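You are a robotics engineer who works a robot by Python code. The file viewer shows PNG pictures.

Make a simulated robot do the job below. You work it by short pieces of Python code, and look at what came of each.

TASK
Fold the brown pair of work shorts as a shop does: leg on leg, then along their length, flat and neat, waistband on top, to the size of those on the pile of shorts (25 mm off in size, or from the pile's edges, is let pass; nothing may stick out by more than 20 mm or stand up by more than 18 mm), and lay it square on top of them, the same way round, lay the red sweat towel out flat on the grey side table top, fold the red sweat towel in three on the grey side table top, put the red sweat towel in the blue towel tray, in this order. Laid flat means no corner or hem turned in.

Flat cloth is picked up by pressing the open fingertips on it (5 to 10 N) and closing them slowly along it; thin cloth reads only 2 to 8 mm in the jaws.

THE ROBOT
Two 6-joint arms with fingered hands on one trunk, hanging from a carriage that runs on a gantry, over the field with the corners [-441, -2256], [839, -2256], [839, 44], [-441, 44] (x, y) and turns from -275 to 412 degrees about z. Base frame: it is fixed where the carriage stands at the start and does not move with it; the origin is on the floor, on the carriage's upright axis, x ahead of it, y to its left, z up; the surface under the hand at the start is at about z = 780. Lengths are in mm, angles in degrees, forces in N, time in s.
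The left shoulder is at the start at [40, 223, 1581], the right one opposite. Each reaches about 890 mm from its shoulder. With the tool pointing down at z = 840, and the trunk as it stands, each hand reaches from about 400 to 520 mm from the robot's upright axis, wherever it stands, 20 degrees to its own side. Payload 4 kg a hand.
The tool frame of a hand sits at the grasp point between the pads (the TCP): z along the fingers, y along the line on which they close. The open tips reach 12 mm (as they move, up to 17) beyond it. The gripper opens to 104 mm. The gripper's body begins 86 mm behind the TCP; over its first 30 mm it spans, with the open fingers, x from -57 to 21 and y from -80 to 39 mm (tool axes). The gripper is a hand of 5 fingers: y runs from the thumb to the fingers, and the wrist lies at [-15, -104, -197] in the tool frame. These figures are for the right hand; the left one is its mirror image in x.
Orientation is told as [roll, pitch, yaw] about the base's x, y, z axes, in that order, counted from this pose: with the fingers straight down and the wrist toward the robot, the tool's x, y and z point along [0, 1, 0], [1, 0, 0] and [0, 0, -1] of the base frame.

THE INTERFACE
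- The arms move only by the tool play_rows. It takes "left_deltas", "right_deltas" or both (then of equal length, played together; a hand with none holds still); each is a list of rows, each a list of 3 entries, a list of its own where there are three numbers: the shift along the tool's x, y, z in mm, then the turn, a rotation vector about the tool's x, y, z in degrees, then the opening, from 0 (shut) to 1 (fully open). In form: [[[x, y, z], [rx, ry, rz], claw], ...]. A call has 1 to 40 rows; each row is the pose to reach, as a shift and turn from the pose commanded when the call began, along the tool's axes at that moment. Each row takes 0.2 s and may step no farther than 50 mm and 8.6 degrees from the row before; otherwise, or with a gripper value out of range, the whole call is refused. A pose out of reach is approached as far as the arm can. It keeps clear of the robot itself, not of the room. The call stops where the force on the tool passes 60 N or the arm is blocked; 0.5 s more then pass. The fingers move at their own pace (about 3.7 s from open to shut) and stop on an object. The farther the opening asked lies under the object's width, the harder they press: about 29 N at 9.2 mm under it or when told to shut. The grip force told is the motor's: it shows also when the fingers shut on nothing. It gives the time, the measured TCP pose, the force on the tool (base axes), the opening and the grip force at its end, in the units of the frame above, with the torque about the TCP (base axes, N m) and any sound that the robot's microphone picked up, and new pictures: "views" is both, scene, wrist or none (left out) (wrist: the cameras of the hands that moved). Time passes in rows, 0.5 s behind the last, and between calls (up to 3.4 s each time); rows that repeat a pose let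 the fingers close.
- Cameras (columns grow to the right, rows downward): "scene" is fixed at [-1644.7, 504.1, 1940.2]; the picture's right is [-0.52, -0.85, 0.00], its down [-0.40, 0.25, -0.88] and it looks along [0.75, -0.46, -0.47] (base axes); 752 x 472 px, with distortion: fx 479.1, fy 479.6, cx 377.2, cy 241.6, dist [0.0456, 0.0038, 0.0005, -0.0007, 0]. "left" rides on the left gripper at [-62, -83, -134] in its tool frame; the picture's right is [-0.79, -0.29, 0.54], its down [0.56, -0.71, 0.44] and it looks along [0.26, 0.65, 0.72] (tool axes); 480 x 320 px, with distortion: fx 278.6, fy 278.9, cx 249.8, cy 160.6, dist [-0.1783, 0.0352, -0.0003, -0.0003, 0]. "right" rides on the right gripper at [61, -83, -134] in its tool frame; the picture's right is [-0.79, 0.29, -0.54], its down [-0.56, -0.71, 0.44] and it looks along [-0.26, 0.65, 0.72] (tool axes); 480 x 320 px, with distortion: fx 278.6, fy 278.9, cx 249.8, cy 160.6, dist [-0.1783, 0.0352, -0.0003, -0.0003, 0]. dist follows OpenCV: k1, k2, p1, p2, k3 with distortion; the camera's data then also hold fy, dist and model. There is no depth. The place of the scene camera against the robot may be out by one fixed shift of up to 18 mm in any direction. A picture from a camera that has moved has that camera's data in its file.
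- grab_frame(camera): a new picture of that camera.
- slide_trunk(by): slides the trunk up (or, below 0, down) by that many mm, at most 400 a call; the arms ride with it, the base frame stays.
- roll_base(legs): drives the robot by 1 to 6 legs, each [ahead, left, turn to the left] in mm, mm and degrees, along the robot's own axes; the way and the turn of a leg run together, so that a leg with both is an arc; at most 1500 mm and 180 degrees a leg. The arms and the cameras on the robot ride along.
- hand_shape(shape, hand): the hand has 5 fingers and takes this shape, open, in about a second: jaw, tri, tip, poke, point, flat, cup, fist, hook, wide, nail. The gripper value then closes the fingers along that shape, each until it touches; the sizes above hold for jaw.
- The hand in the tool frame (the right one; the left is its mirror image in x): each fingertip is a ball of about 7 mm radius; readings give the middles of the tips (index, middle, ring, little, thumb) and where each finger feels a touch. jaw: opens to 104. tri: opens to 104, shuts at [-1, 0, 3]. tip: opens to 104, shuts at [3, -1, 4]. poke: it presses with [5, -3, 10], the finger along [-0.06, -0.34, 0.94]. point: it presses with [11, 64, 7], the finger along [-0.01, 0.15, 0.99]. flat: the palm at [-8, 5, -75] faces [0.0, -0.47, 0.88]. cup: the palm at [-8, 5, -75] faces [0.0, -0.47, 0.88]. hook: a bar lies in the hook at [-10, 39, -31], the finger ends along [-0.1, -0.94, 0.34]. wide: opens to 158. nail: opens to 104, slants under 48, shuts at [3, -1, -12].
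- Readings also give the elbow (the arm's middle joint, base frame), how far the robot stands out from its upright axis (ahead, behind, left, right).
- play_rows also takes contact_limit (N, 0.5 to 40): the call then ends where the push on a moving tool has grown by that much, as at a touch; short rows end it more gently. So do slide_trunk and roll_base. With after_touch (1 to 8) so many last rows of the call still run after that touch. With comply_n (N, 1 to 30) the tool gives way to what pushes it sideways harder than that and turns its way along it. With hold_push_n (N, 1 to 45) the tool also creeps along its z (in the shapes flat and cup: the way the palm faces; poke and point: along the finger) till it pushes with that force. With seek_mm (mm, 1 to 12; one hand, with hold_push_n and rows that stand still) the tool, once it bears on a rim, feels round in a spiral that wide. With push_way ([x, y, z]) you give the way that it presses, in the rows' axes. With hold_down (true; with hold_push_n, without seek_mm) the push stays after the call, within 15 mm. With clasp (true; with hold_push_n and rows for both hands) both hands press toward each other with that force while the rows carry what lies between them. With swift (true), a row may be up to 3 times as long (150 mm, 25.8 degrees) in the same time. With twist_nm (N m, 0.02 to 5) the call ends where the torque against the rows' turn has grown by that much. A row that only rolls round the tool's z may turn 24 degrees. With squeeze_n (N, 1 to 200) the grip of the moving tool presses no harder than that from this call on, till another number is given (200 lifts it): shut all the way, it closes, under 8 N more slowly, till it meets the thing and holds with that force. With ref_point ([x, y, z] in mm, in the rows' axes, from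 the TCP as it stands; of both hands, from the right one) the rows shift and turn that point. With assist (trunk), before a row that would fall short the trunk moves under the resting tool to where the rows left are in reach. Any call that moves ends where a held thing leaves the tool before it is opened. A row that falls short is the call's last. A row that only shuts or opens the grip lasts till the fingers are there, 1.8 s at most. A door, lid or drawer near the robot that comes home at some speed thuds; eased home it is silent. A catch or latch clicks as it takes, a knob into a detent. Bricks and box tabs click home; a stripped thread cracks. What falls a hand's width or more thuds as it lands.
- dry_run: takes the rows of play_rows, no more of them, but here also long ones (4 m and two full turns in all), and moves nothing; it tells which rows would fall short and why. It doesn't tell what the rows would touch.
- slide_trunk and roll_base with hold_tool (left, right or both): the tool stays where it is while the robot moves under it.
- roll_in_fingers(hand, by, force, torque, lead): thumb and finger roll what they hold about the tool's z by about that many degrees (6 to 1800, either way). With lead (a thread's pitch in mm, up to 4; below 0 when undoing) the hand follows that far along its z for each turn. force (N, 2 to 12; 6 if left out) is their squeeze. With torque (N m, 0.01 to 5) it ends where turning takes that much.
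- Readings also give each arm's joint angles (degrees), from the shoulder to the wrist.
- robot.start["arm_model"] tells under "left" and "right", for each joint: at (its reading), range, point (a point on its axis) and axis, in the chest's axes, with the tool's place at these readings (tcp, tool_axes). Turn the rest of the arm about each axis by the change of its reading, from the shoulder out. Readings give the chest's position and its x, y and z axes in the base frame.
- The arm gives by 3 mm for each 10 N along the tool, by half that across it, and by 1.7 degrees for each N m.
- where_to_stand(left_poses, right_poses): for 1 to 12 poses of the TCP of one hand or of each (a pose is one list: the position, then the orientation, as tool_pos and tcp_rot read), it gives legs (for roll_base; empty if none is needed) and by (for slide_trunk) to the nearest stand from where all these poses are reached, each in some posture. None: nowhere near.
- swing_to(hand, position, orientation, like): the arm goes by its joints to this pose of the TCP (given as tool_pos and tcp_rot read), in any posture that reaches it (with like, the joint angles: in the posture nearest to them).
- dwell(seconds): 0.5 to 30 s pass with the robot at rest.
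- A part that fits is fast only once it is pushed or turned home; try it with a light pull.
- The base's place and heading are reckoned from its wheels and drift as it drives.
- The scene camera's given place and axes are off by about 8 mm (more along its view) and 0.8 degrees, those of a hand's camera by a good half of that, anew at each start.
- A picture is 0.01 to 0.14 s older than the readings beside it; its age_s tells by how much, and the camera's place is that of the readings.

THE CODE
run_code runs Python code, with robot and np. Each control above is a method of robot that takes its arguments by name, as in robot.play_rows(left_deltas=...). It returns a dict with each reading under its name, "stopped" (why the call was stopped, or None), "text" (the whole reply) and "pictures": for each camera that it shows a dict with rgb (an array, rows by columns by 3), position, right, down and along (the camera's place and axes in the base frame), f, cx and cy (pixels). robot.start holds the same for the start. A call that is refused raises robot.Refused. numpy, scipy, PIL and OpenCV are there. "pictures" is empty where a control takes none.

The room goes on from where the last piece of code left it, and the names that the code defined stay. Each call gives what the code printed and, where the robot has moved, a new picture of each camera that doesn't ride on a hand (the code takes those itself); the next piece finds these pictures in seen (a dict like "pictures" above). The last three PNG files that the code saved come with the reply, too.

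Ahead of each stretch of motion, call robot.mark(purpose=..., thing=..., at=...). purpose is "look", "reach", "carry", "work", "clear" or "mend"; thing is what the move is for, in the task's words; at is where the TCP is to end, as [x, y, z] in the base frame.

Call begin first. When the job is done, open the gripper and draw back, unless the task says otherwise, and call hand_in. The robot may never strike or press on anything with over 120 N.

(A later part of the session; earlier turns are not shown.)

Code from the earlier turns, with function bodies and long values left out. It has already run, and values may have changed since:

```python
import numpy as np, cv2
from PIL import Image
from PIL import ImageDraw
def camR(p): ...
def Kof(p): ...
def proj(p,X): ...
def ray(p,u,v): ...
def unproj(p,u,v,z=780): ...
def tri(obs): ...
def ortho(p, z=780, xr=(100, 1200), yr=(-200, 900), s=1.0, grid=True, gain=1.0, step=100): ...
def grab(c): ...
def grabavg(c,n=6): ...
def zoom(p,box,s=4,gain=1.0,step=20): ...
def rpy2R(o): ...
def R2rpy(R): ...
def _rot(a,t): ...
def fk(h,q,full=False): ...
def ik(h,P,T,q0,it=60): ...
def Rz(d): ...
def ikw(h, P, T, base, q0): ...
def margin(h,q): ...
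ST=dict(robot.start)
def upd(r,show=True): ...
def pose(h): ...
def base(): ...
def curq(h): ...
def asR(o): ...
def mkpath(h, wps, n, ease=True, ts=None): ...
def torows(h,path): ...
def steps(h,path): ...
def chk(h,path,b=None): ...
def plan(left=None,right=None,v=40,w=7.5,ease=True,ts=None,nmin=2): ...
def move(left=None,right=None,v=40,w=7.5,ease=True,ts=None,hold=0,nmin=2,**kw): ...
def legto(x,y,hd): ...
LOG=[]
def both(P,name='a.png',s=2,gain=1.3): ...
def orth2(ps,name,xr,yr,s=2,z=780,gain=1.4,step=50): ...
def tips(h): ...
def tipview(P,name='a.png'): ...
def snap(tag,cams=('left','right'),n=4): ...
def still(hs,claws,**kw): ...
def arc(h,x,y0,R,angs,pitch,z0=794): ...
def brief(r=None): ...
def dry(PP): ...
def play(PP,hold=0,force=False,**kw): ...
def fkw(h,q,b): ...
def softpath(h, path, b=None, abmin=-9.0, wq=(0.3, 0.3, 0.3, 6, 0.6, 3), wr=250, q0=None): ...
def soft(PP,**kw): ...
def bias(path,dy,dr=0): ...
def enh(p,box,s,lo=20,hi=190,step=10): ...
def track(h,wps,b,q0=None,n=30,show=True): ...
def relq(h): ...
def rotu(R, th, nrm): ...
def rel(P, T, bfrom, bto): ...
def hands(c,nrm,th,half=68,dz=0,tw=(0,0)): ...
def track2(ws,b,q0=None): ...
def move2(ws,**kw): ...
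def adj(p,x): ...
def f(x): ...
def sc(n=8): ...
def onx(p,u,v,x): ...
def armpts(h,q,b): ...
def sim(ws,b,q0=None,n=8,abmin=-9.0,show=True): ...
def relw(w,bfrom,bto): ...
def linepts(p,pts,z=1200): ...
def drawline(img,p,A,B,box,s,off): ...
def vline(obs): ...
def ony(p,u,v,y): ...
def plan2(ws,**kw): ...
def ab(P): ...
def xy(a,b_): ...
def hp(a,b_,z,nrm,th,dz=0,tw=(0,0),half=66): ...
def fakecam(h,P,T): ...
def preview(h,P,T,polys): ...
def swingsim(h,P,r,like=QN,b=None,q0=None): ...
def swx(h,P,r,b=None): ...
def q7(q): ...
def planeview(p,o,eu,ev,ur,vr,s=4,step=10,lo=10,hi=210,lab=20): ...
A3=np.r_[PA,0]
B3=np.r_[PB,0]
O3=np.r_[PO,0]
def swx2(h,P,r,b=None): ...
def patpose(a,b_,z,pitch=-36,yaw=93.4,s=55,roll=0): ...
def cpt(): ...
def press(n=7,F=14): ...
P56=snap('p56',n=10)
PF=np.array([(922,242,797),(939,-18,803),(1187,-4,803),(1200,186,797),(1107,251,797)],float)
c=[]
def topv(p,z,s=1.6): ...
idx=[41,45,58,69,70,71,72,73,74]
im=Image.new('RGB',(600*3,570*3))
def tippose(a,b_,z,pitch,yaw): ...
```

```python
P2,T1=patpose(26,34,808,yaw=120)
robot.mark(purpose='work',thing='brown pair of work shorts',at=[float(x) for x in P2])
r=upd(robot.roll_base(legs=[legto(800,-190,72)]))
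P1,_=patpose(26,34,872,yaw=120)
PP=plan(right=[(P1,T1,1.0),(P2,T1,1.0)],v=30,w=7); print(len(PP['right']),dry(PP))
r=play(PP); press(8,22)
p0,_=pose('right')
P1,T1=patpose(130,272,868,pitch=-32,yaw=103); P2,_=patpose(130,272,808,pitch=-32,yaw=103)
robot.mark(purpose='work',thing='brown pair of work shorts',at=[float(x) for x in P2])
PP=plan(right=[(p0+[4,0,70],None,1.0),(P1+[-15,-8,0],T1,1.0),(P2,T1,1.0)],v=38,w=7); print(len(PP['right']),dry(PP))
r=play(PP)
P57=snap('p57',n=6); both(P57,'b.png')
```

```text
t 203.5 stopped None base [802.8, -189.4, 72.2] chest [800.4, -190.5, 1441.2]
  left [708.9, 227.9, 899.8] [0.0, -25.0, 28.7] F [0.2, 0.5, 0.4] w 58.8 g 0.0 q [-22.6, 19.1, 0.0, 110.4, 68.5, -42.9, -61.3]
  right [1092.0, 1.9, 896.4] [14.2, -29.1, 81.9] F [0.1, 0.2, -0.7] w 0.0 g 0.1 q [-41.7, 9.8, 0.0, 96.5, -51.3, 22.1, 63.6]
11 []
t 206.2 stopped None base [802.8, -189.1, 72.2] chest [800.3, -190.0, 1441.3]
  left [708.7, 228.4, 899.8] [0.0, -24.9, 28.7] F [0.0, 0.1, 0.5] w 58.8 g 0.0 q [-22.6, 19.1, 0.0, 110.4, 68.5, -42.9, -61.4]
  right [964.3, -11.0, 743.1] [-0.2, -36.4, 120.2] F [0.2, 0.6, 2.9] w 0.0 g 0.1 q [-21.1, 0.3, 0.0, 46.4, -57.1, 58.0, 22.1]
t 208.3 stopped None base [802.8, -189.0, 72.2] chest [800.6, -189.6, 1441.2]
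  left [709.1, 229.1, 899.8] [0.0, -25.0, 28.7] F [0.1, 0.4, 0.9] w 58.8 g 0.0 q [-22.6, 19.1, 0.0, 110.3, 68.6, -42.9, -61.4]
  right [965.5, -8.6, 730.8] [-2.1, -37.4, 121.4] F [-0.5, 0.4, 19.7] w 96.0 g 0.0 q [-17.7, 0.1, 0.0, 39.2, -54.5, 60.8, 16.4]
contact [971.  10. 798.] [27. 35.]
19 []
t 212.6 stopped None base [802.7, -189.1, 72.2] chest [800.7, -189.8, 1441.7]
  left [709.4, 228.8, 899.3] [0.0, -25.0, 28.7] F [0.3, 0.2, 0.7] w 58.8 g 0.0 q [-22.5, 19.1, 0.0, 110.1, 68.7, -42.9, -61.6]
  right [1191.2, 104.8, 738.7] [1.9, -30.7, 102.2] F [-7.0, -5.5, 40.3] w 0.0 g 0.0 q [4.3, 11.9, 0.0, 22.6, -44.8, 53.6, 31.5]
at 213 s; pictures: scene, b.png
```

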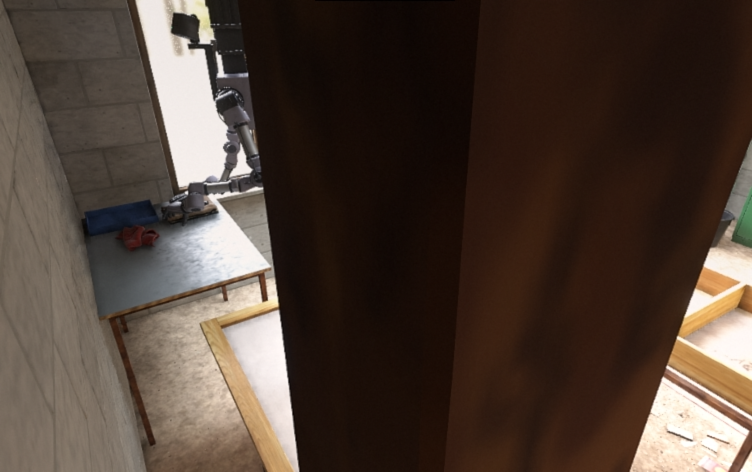

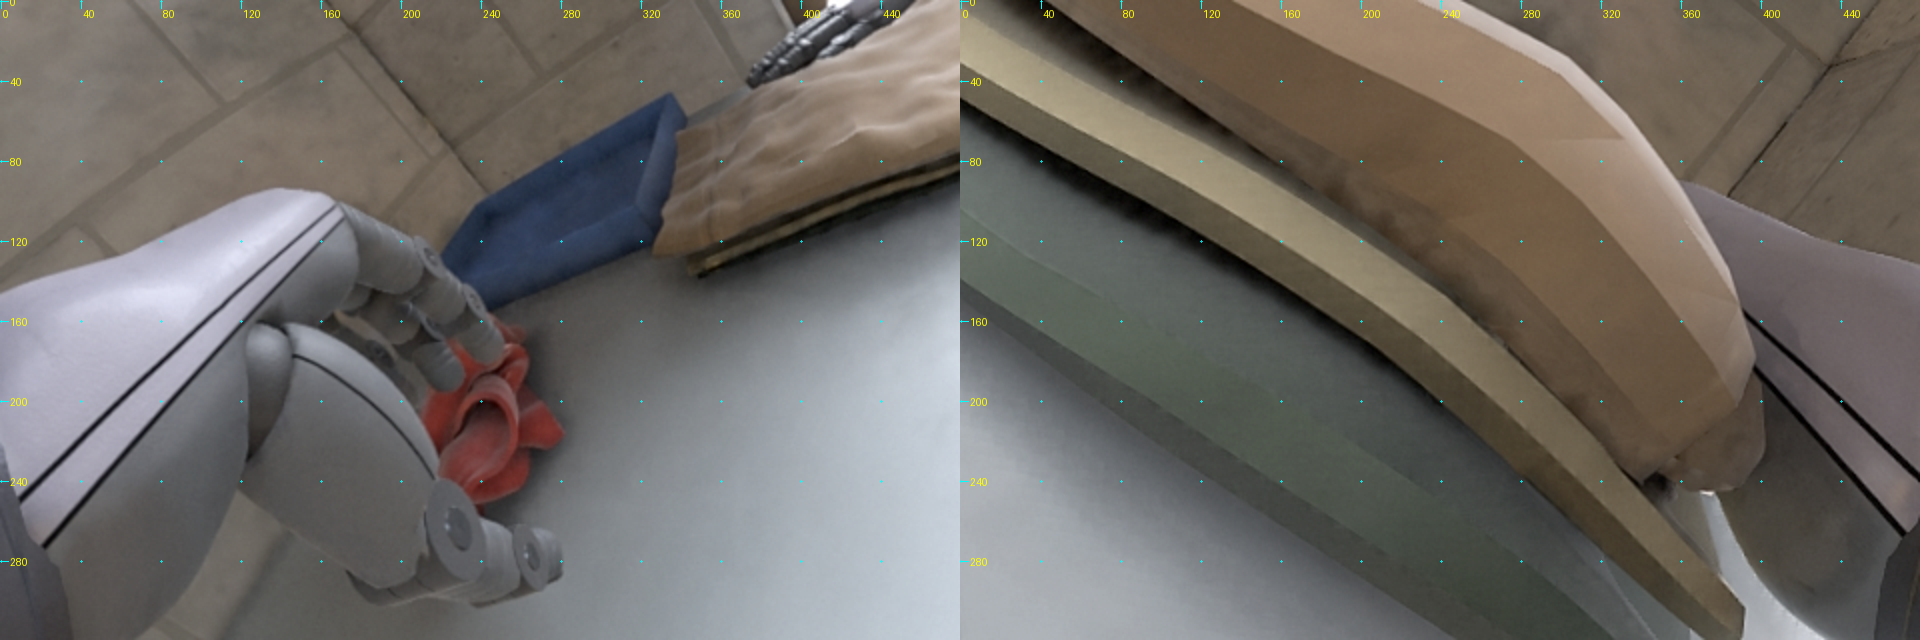

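```python
print(cpt().round(),ST['right_wrist_torque'],tips('right').round())
p0,_=pose('right')
P1,T1=tippose(252,135,868,-16,105)
robot.mark(purpose='work',thing='brown pair of work shorts',at=[float(x) for x in P1])
PP=plan(right=[(p0+[0,0,70],None,1.0),(P1,T1,1.0)],v=32,w=7); print(len(PP['right']),dry(PP))
r=play(PP)
P58=snap('p58',n=10); both(P58,'b.png'); enh(P58['left'],(310,0,480,145),9,10,220,20).save('a.png')
```

```text
[1204.  129.  803.] [-0.6, 0.19, -0.06] [[1163.  170.  811.]
 [1184.  187.  811.]
 [1211.  184.  810.]
 [1240.  162.  806.]
 [1147.  120.  810.]]
10 []
t 216.0 stopped None base [802.8, -189.1, 72.2] chest [800.4, -189.9, 1441.1]
  left [708.8, 228.5, 900.0] [0.0, -25.0, 28.7] F [0.0, 0.4, 0.8] w 58.8 g 0.0 q [-22.6, 19.1, 0.0, 110.4, 68.5, -42.9, -61.3]
  right [1068.9, 149.7, 821.5] [-0.6, -15.3, 104.7] F [0.0, -0.1, -0.1] w 0.0 g 0.1 q [-12.4, 6.5, 0.0, 75.7, -112.7, 30.5, 100.6]
at 216 s; pictures: scene, b.png, a.png
```

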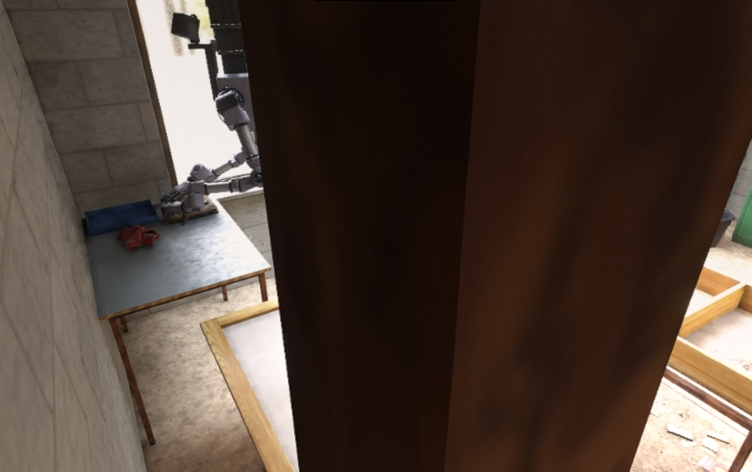

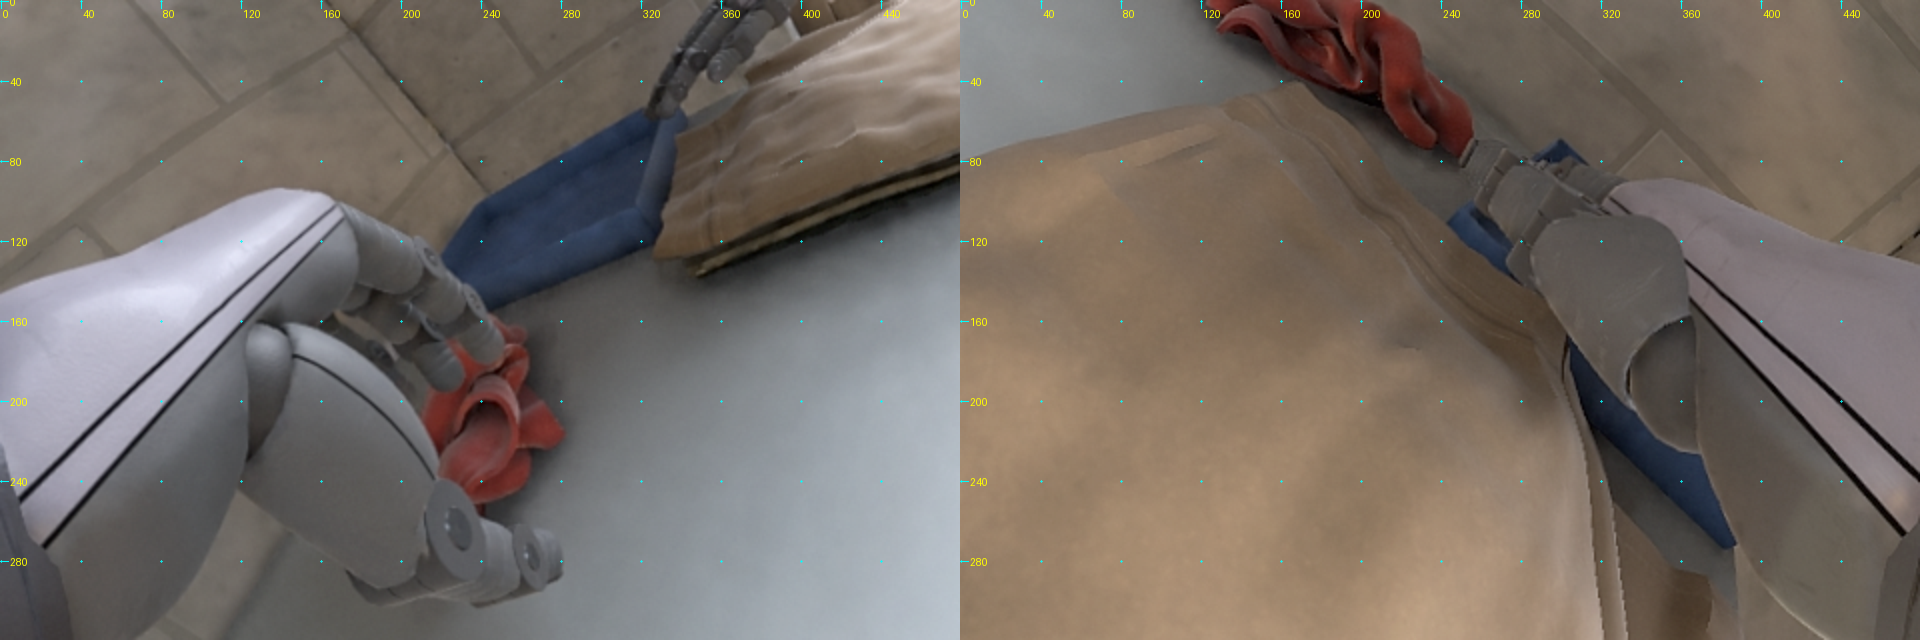

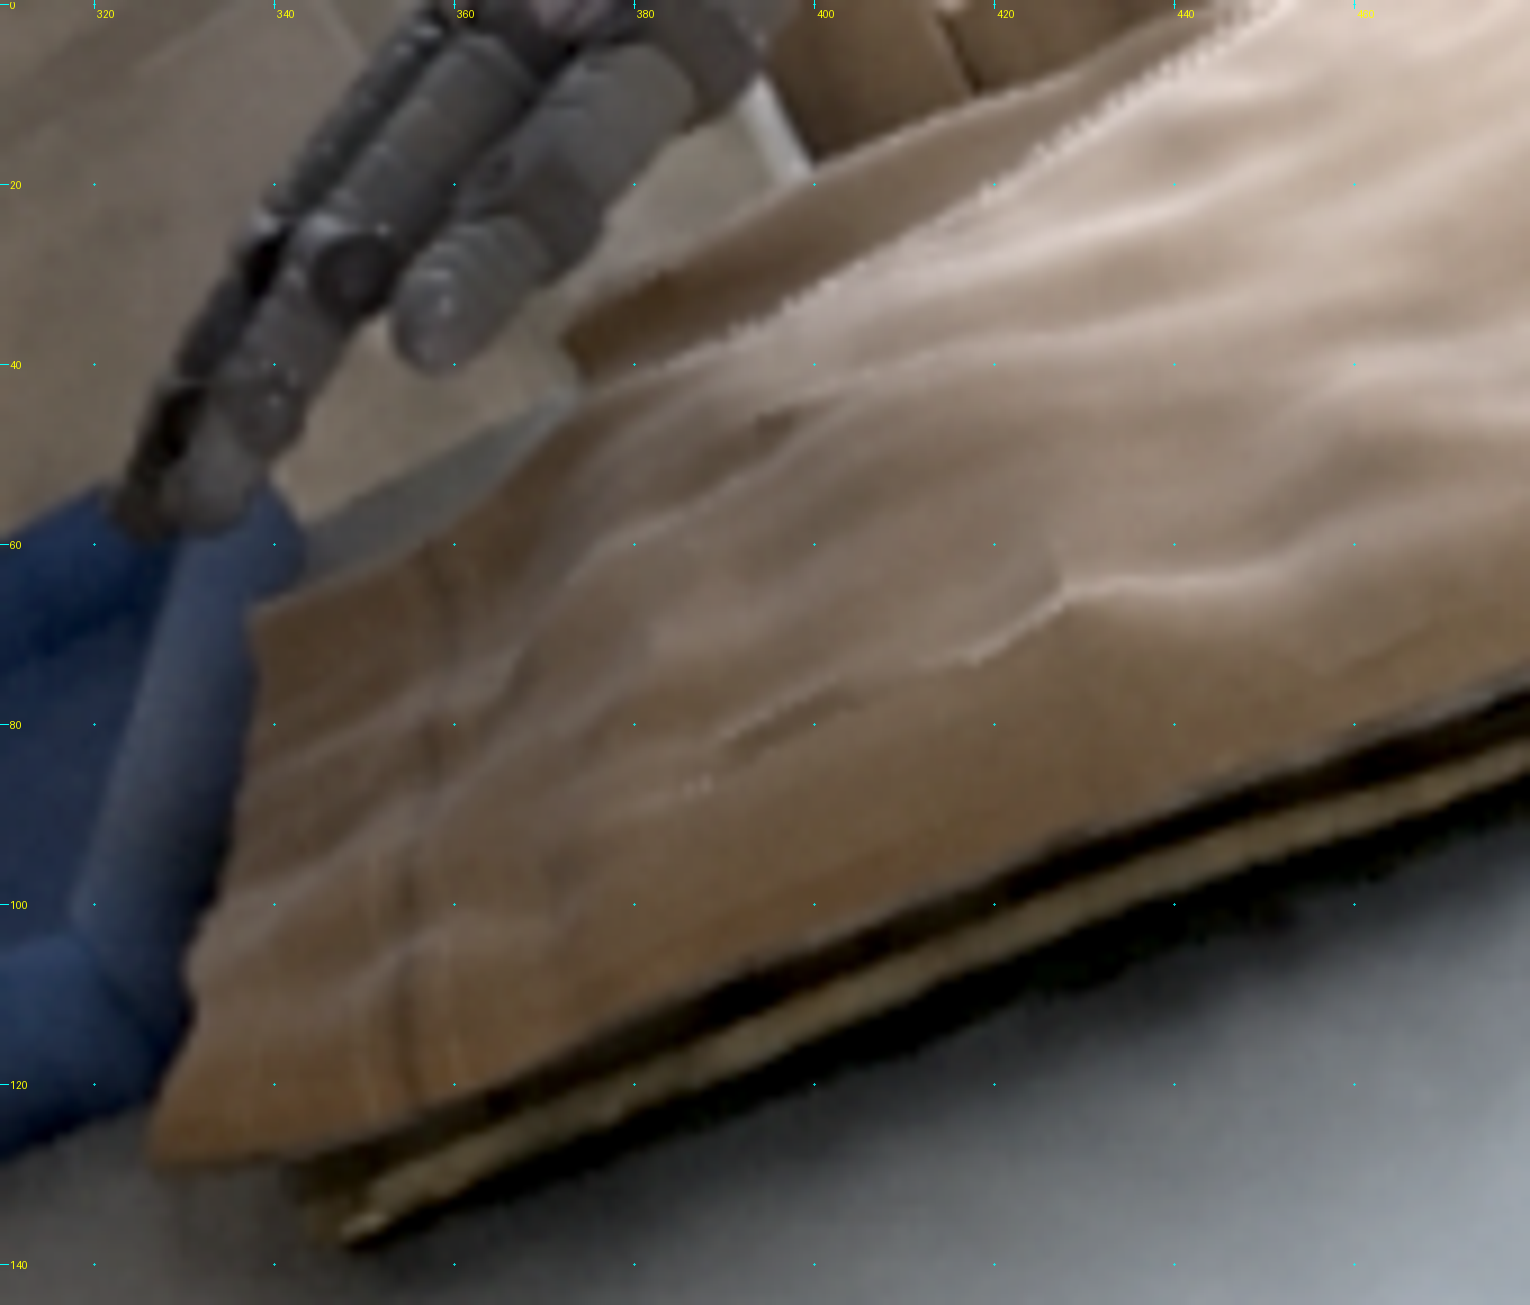

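```python
def onb(p,u,v,b_):
    d=ray(p,u,v); o=np.array(p['position']); t=(b_-(o-O3)@B3)/(d@B3); X=o+d*t; return np.r_[ab(X),round(X[2])]
pl=P58['left']
print('hem roll',[onb(pl,*uv,283) for uv in ((373,33),(400,18),(428,7))], 'before',[onb(P56['left'],*uv,283) for uv in ((319,66),(356,48),(385,37))])
print('wb far',onb(pl,337,67,165),'before',onb(P56['left'],279,110,165),'near',onb(pl,326,128.5,-4))
print('side seam',[onb(pl,*uv,bb) for uv,bb in (((373,45),195),((400,32),215),((440,7),235))])
print(tips('right').round(),[ab(t) for t in tips('right')])
im=Image.new('RGB',(1600,1200))
im.paste(planeview(pl,O3+30*B3,-A3,[0,0,1],(-290,30),(770,890),5),(0,0))
im.paste(planeview(pl,O3+165*B3,-A3,[0,0,1],(-290,30),(770,890),5),(0,600)); im.save('a.png')
```

```text
hem roll [array([199., 283., 820.]), array([141., 283., 821.]), array([ 87., 283., 814.])] before [array([194., 283., 828.]), array([115., 283., 823.]), array([ 59., 283., 814.])]
wb far [266. 165. 832.] before [267. 165. 830.] near [274.  -4. 822.]
side seam [array([200., 195., 826.]), array([151., 215., 818.]), array([ 74., 235., 819.])]
[[1032.  230.  871.]
 [1054.  246.  869.]
 [1081.  243.  871.]
 [1109.  224.  877.]
 [1019.  180.  882.]] [array([243., 109.]), array([258., 131.]), array([253., 158.]), array([233., 185.]), array([194.,  93.])]
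at 216 s; pictures: a.png
```

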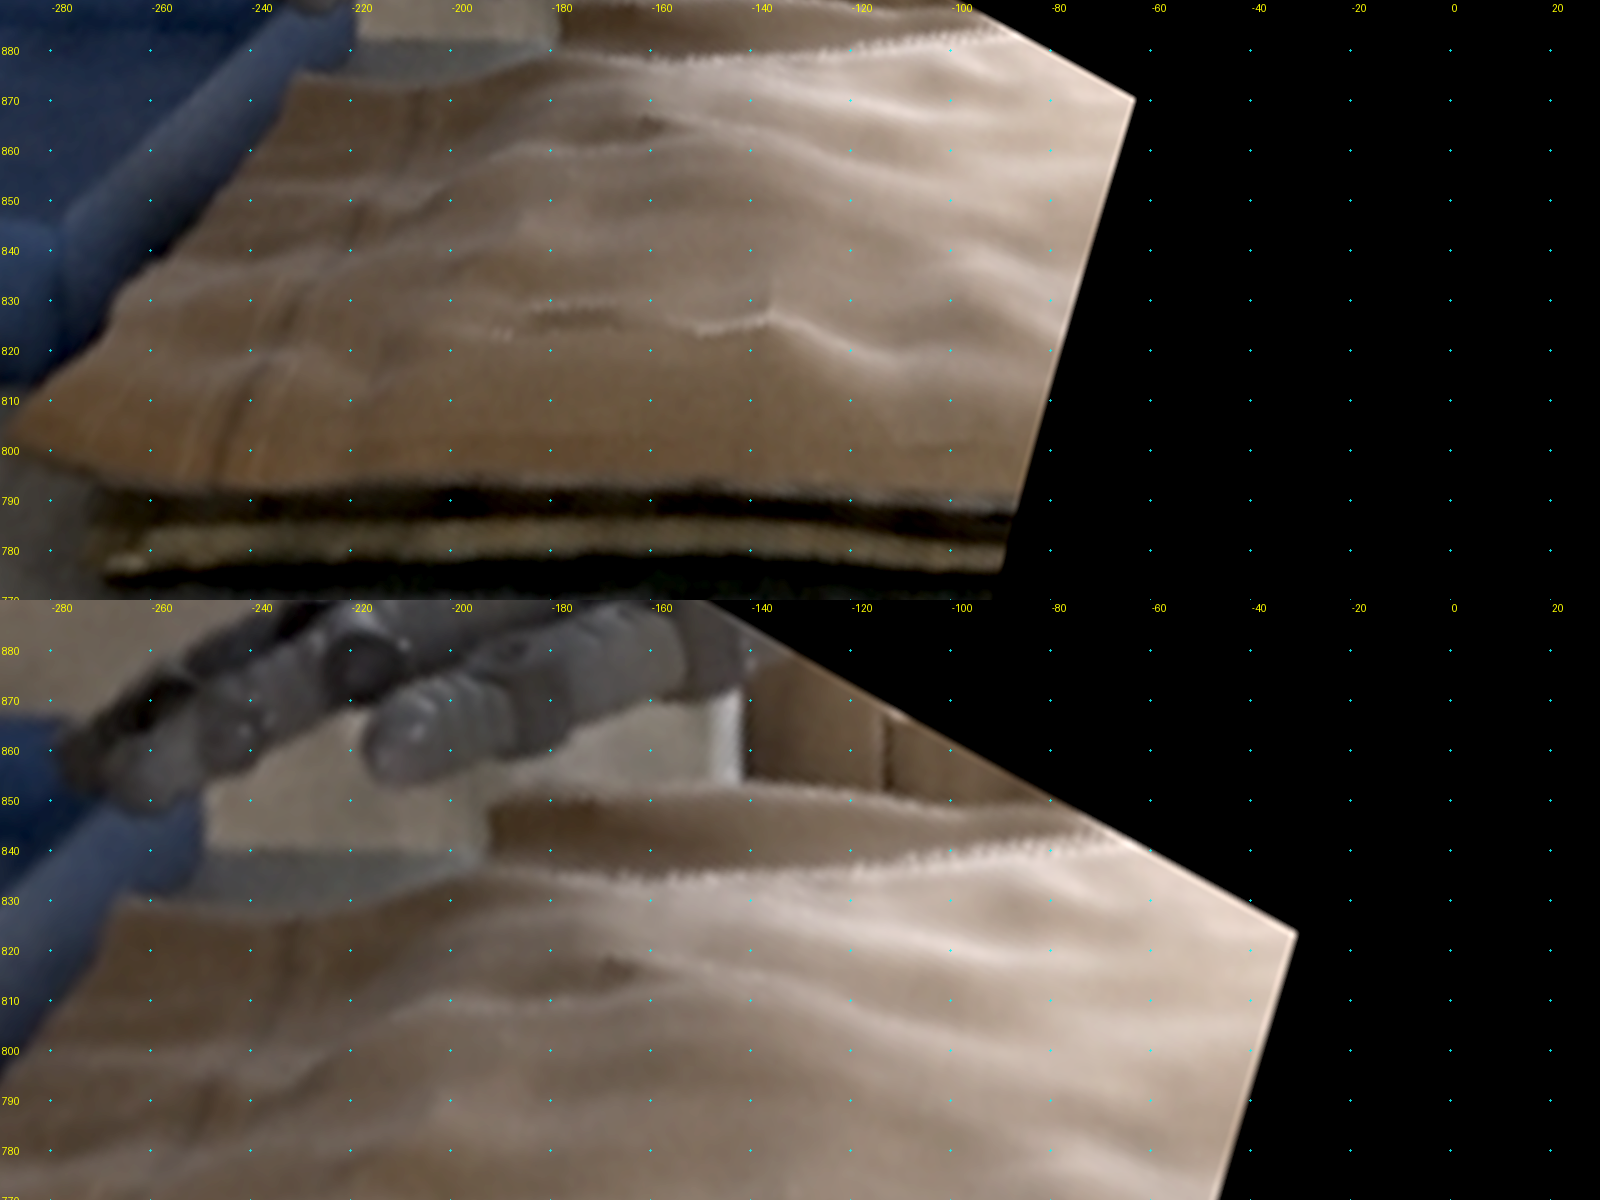

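```python
P2,T1=tippose(250,130,806,-17,103)
robot.mark(purpose='work',thing='brown pair of work shorts',at=[float(x) for x in P2])
r=play(plan(right=[(P2,T1,1.0)],v=18,w=7))
_,R_=pose('right'); r=still(['right'],[None]*6,hold_push_n=9,push_way=[float(x) for x in R_.T@[0,0,-1]])
print(tips('right').round())
p0,_=pose('right')
robot.mark(purpose='clear',thing='brown pair of work shorts',at=[1010,60,900])
PP=plan(right=[(p0+[0,-4,60],None,1.0),((1010,60,900),(0,-22,112),1.0)],v=36,w=7); print(len(PP['right']),dry(PP),chk('right',PP['right']))
r=play(PP)
P59=snap('p59',n=10); both(P59,'b.png')
pl=P59['left']
im=Image.new('RGB',(1600,1200))
im.paste(planeview(pl,O3+30*B3,-A3,[0,0,1],(-290,30),(770,890),5),(0,0))
im.paste(planeview(pl,O3+165*B3,-A3,[0,0,1],(-290,30),(770,890),5),(0,600)); im.save('a.png')
```

```text
t 217.2 stopped None base [802.8, -189.1, 72.2] chest [800.4, -189.9, 1441.1]
  left [708.8, 228.5, 899.9] [0.0, -25.0, 28.7] F [0.1, 0.3, 0.7] w 58.8 g 0.1 q [-22.6, 19.1, 0.0, 110.4, 68.5, -42.9, -61.3]
  right [1062.4, 149.6, 769.8] [0.4, -17.3, 103.2] F [-0.1, 0.4, 1.0] w 0.0 g 0.0 q [-8.9, 2.1, 0.0, 59.8, -90.4, 26.2, 73.2]
t 219.0 stopped None base [802.8, -189.0, 72.2] chest [800.4, -189.7, 1441.1]
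  left [708.8, 228.9, 899.9] [0.0, -25.0, 28.7] F [0.2, 0.4, 0.6] w 58.8 g 0.0 q [-22.6, 19.1, 0.0, 110.4, 68.5, -42.9, -61.4]
  right [1062.1, 150.1, 761.1] [0.1, -17.4, 103.2] F [0.2, 0.7, 2.8] w 96.0 g 0.0 q [-8.0, 1.5, 0.0, 57.0, -86.4, 25.8, 68.1]
[[1028.  229.  814.]
 [1050.  245.  812.]
 [1077.  241.  813.]
 [1105.  222.  818.]
 [1013.  178.  822.]]
8 [] (25, np.float64(0.0))
t 221.2 stopped None base [802.8, -189.0, 72.2] chest [800.4, -189.9, 1441.1]
  left [708.7, 228.7, 900.0] [0.0, -25.0, 28.7] F [-0.1, 0.6, 0.3] w 58.8 g 0.1 q [-22.6, 19.1, 0.0, 110.4, 68.5, -42.9, -61.3]
  right [1009.9, 60.2, 899.0] [0.1, -21.7, 111.8] F [-0.2, 0.3, -0.3] w 0.0 g 0.0 q [-31.8, 8.0, 0.0, 99.6, -105.7, 35.2, 95.2]
at 221 s; pictures: scene, b.png, a.png
```

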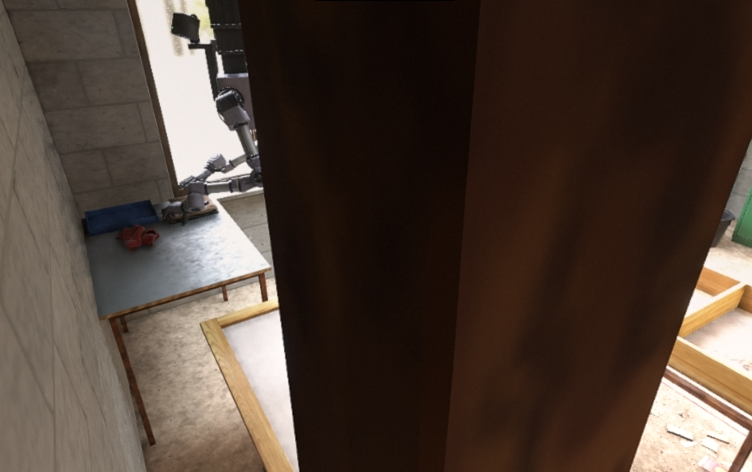

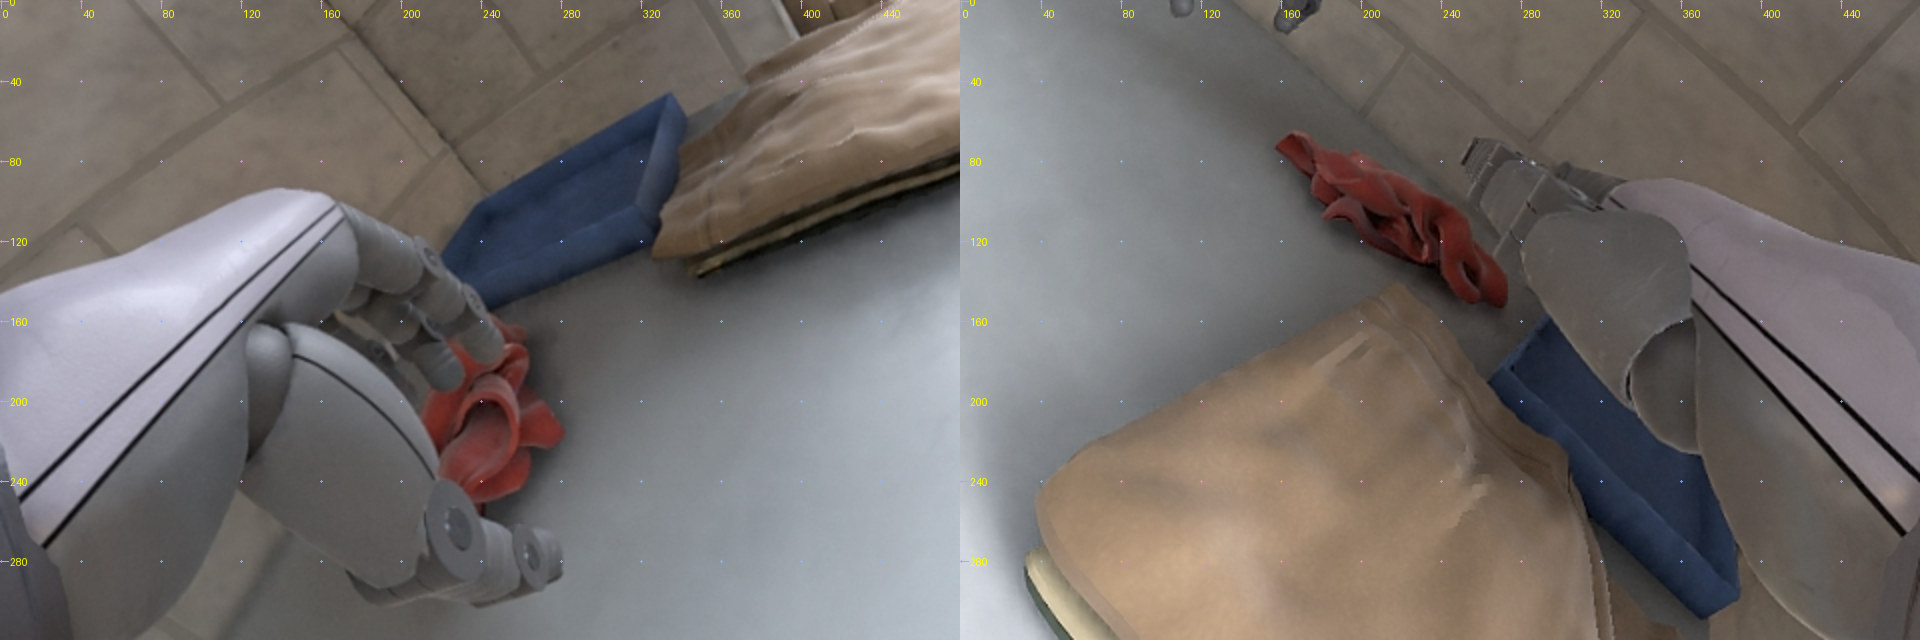

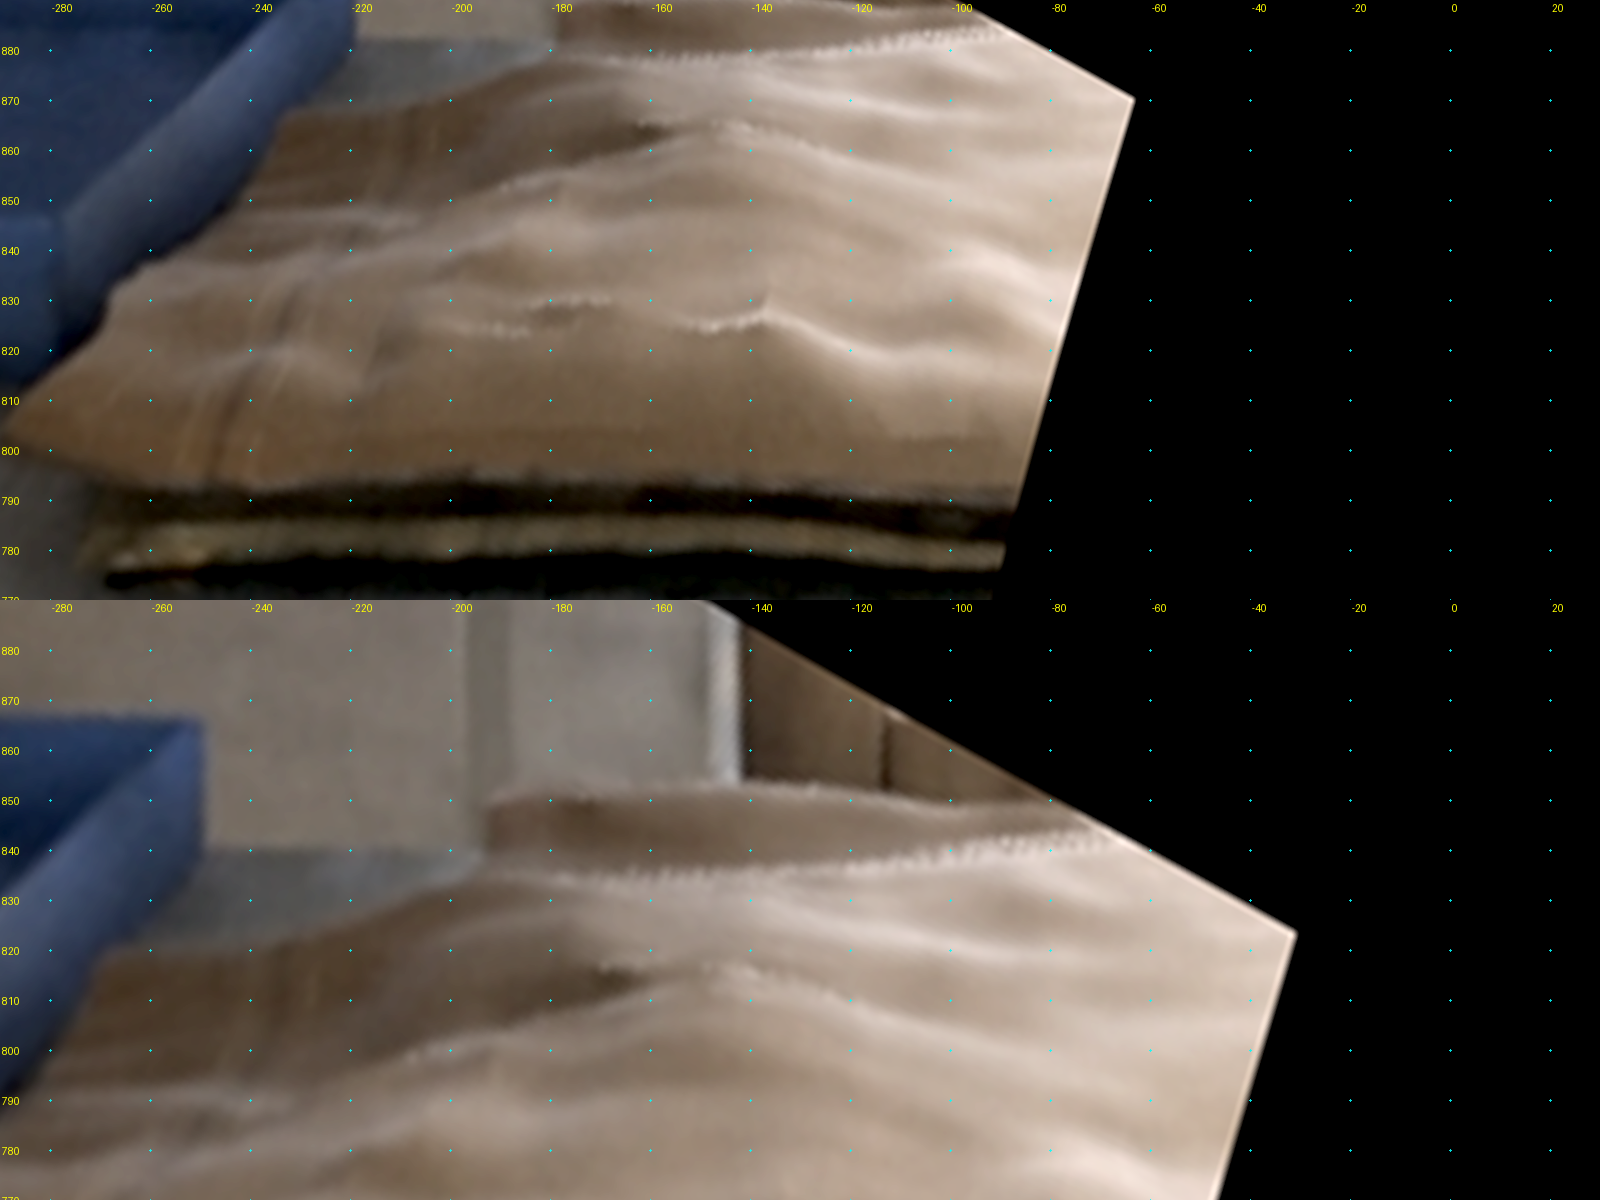

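```python
X,e=tri([(P56['left'],327,95.5),(P58['left'],396,46)]); print('dark spot',X.round(),ab(X),e)
X,e=tri([(P56['left'],346,122),(P58['left'],427.5,66)]); print('kink',X.round(),ab(X),e)
X,e=tri([(P56['left'],256,180.5),(P58['left'],326,128.5)]); print('wb near',X.round(),ab(X),e)
enh(P59['right'],(20,130,340,320),5,40,200,20).save('a.png')
enh(P58['right'],(0,30,400,320),4,40,200,20).save('b.png')
S=sc(16); enh(S,(150,185,230,230),16,10,230).save('c.png')
```

```text
dark spot [1031.  149.  838.] [162. 102.] [array([-0.5, -0.6]), array([0.5, 0.6])]
kink [950. 119. 831.] [137.  21.] [array([-0.2, -0.3]), array([0.2, 0.3])]
wb near [915. 253. 822.] [273.  -6.] [array([-0.5, -0.7]), array([0.5, 0.7])]
at 221 s; pictures: a.png, b.png, c.png
```

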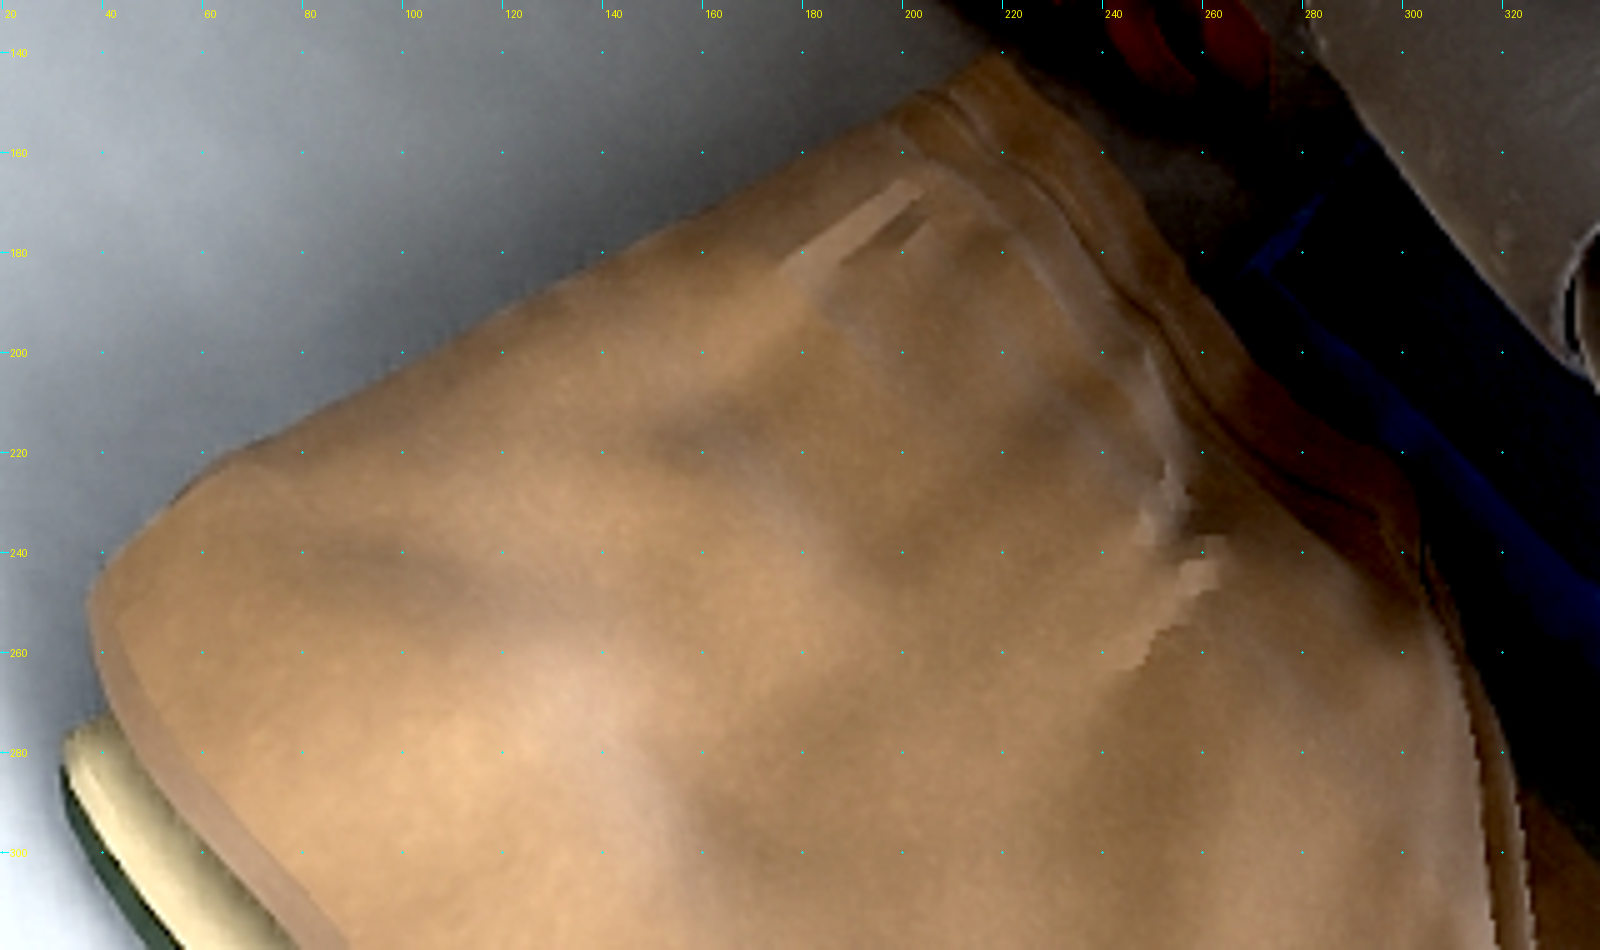

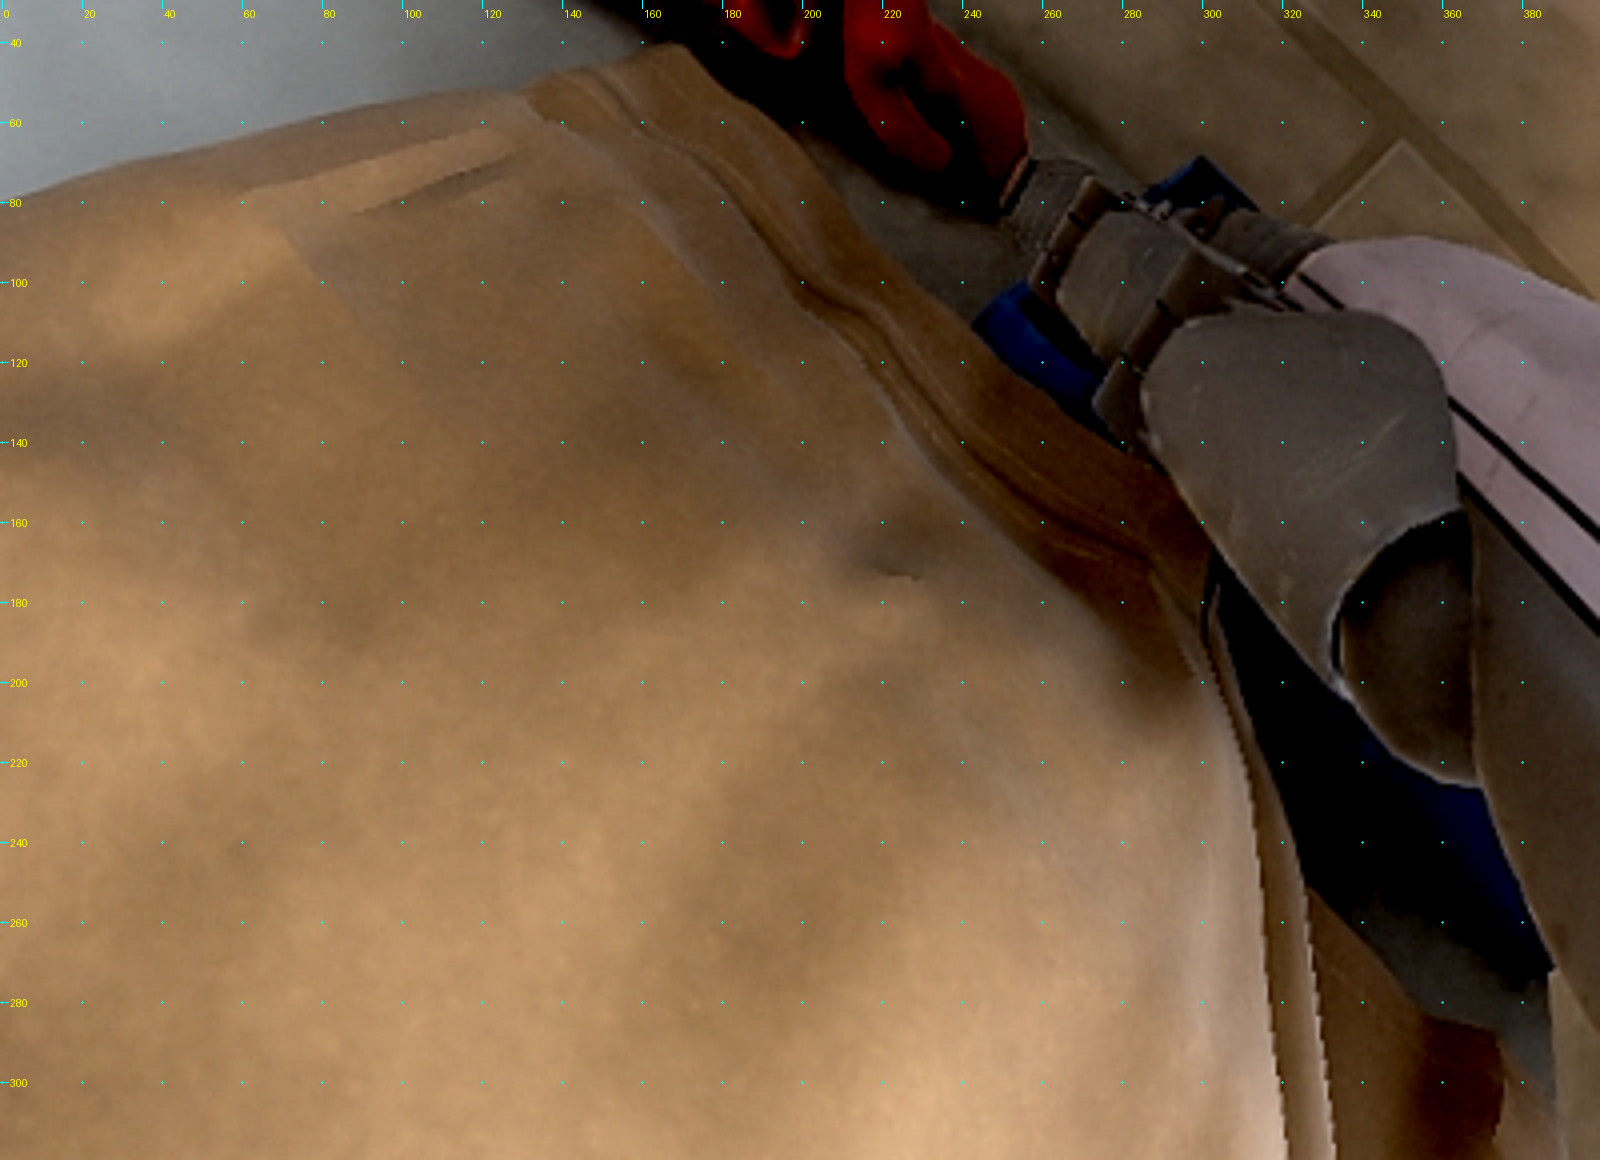

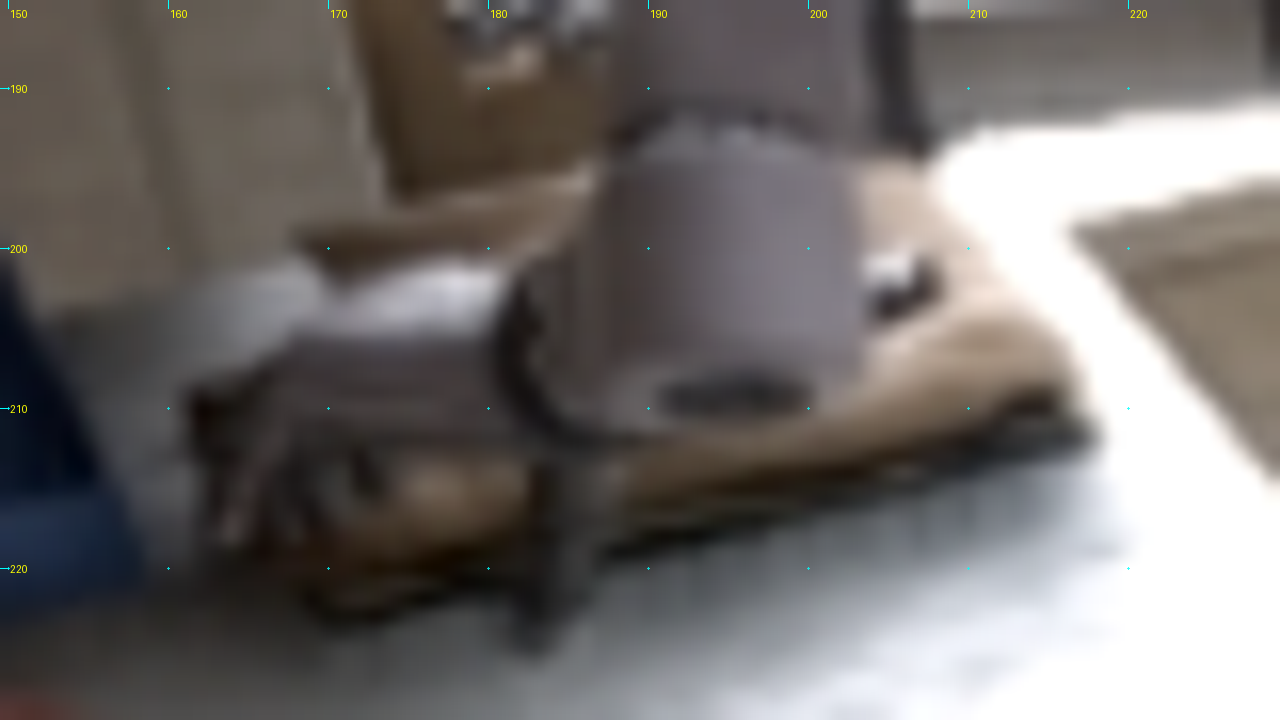

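```python
P1,T1=patpose(140,78,875,pitch=-32,yaw=108); P2,_=patpose(140,78,816,pitch=-32,yaw=108)
robot.mark(purpose='work',thing='brown pair of work shorts',at=[float(x) for x in P2])
PP=plan(right=[(P1,T1,1.0),(P2,T1,1.0)],v=24,w=7); print(len(PP['right']),dry(PP),chk('right',PP['right']))
r=play(PP); press(7,18)
print([np.r_[ab(t),round(t[2])] for t in tips('right')])
p0,_=pose('right')
robot.mark(purpose='clear',thing='brown pair of work shorts',at=[1010,60,905])
PP=plan(right=[(p0+[0,-3,65],None,1.0),((1010,60,905),(0,-22,112),1.0)],v=36,w=7); print(len(PP['right']),dry(PP),chk('right',PP['right']))
r=play(PP)
P60=snap('p60',n=10); both(P60,'b.png')
pl=P60['left']
im=Image.new('RGB',(1600,1200))
im.paste(planeview(pl,O3+102*B3,-A3,[0,0,1],(-290,30),(770,890),5),(0,0))
im.paste(planeview(P59['left'],O3+102*B3,-A3,[0,0,1],(-290,30),(770,890),5),(0,600)); im.save('a.png')
```

```text
9 [] (19, np.float64(0.0))
t 223.4 stopped None base [802.8, -189.1, 72.2] chest [800.5, -190.0, 1441.3]
  left [708.8, 228.5, 899.7] [0.0, -25.0, 28.7] F [0.4, 0.5, 0.6] w 58.8 g 0.0 q [-22.6, 19.1, 0.0, 110.3, 68.6, -42.9, -61.4]
  right [999.1, 102.2, 753.3] [-0.3, -31.9, 108.4] F [-0.2, -1.4, 7.7] w 0.0 g 0.1 q [-13.6, -3.6, 0.0, 50.8, -56.5, 40.2, 29.8]
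t 225.3 stopped None base [802.8, -189.1, 72.2] chest [800.6, -189.8, 1441.1]
  left [709.1, 228.7, 899.7] [0.0, -25.0, 28.7] F [0.2, 0.2, 0.8] w 58.8 g 0.0 q [-22.6, 19.1, 0.0, 110.3, 68.5, -42.9, -61.4]
  right [999.4, 102.9, 747.6] [-0.3, -31.6, 108.3] F [-0.4, -1.6, 17.2] w 0.0 g 0.0 q [-12.7, -3.7, 0.0, 48.8, -55.5, 40.4, 28.6]
contact [1008.  127.  813.] [142.  79.]
[array([181.,  36., 818.]), array([198.,  58., 821.]), array([195.,  85., 819.]), array([175., 113., 818.]), array([131.,  23., 818.])]
7 [] (19, np.float64(0.1))
t 227.5 stopped None base [802.7, -189.0, 72.2] chest [800.3, -189.9, 1441.1]
  left [708.5, 228.7, 900.1] [0.0, -24.9, 28.7] F [0.1, 0.5, 1.0] w 58.8 g 0.0 q [-22.6, 19.2, 0.0, 110.4, 68.5, -42.9, -61.3]
  right [1009.4, 58.0, 900.2] [0.3, -22.4, 112.0] F [0.0, 0.3, -0.6] w 0.0 g 0.0 q [-32.2, 8.0, 0.0, 99.4, -103.9, 35.3, 93.5]
at 227 s; pictures: scene, b.png, a.png
```

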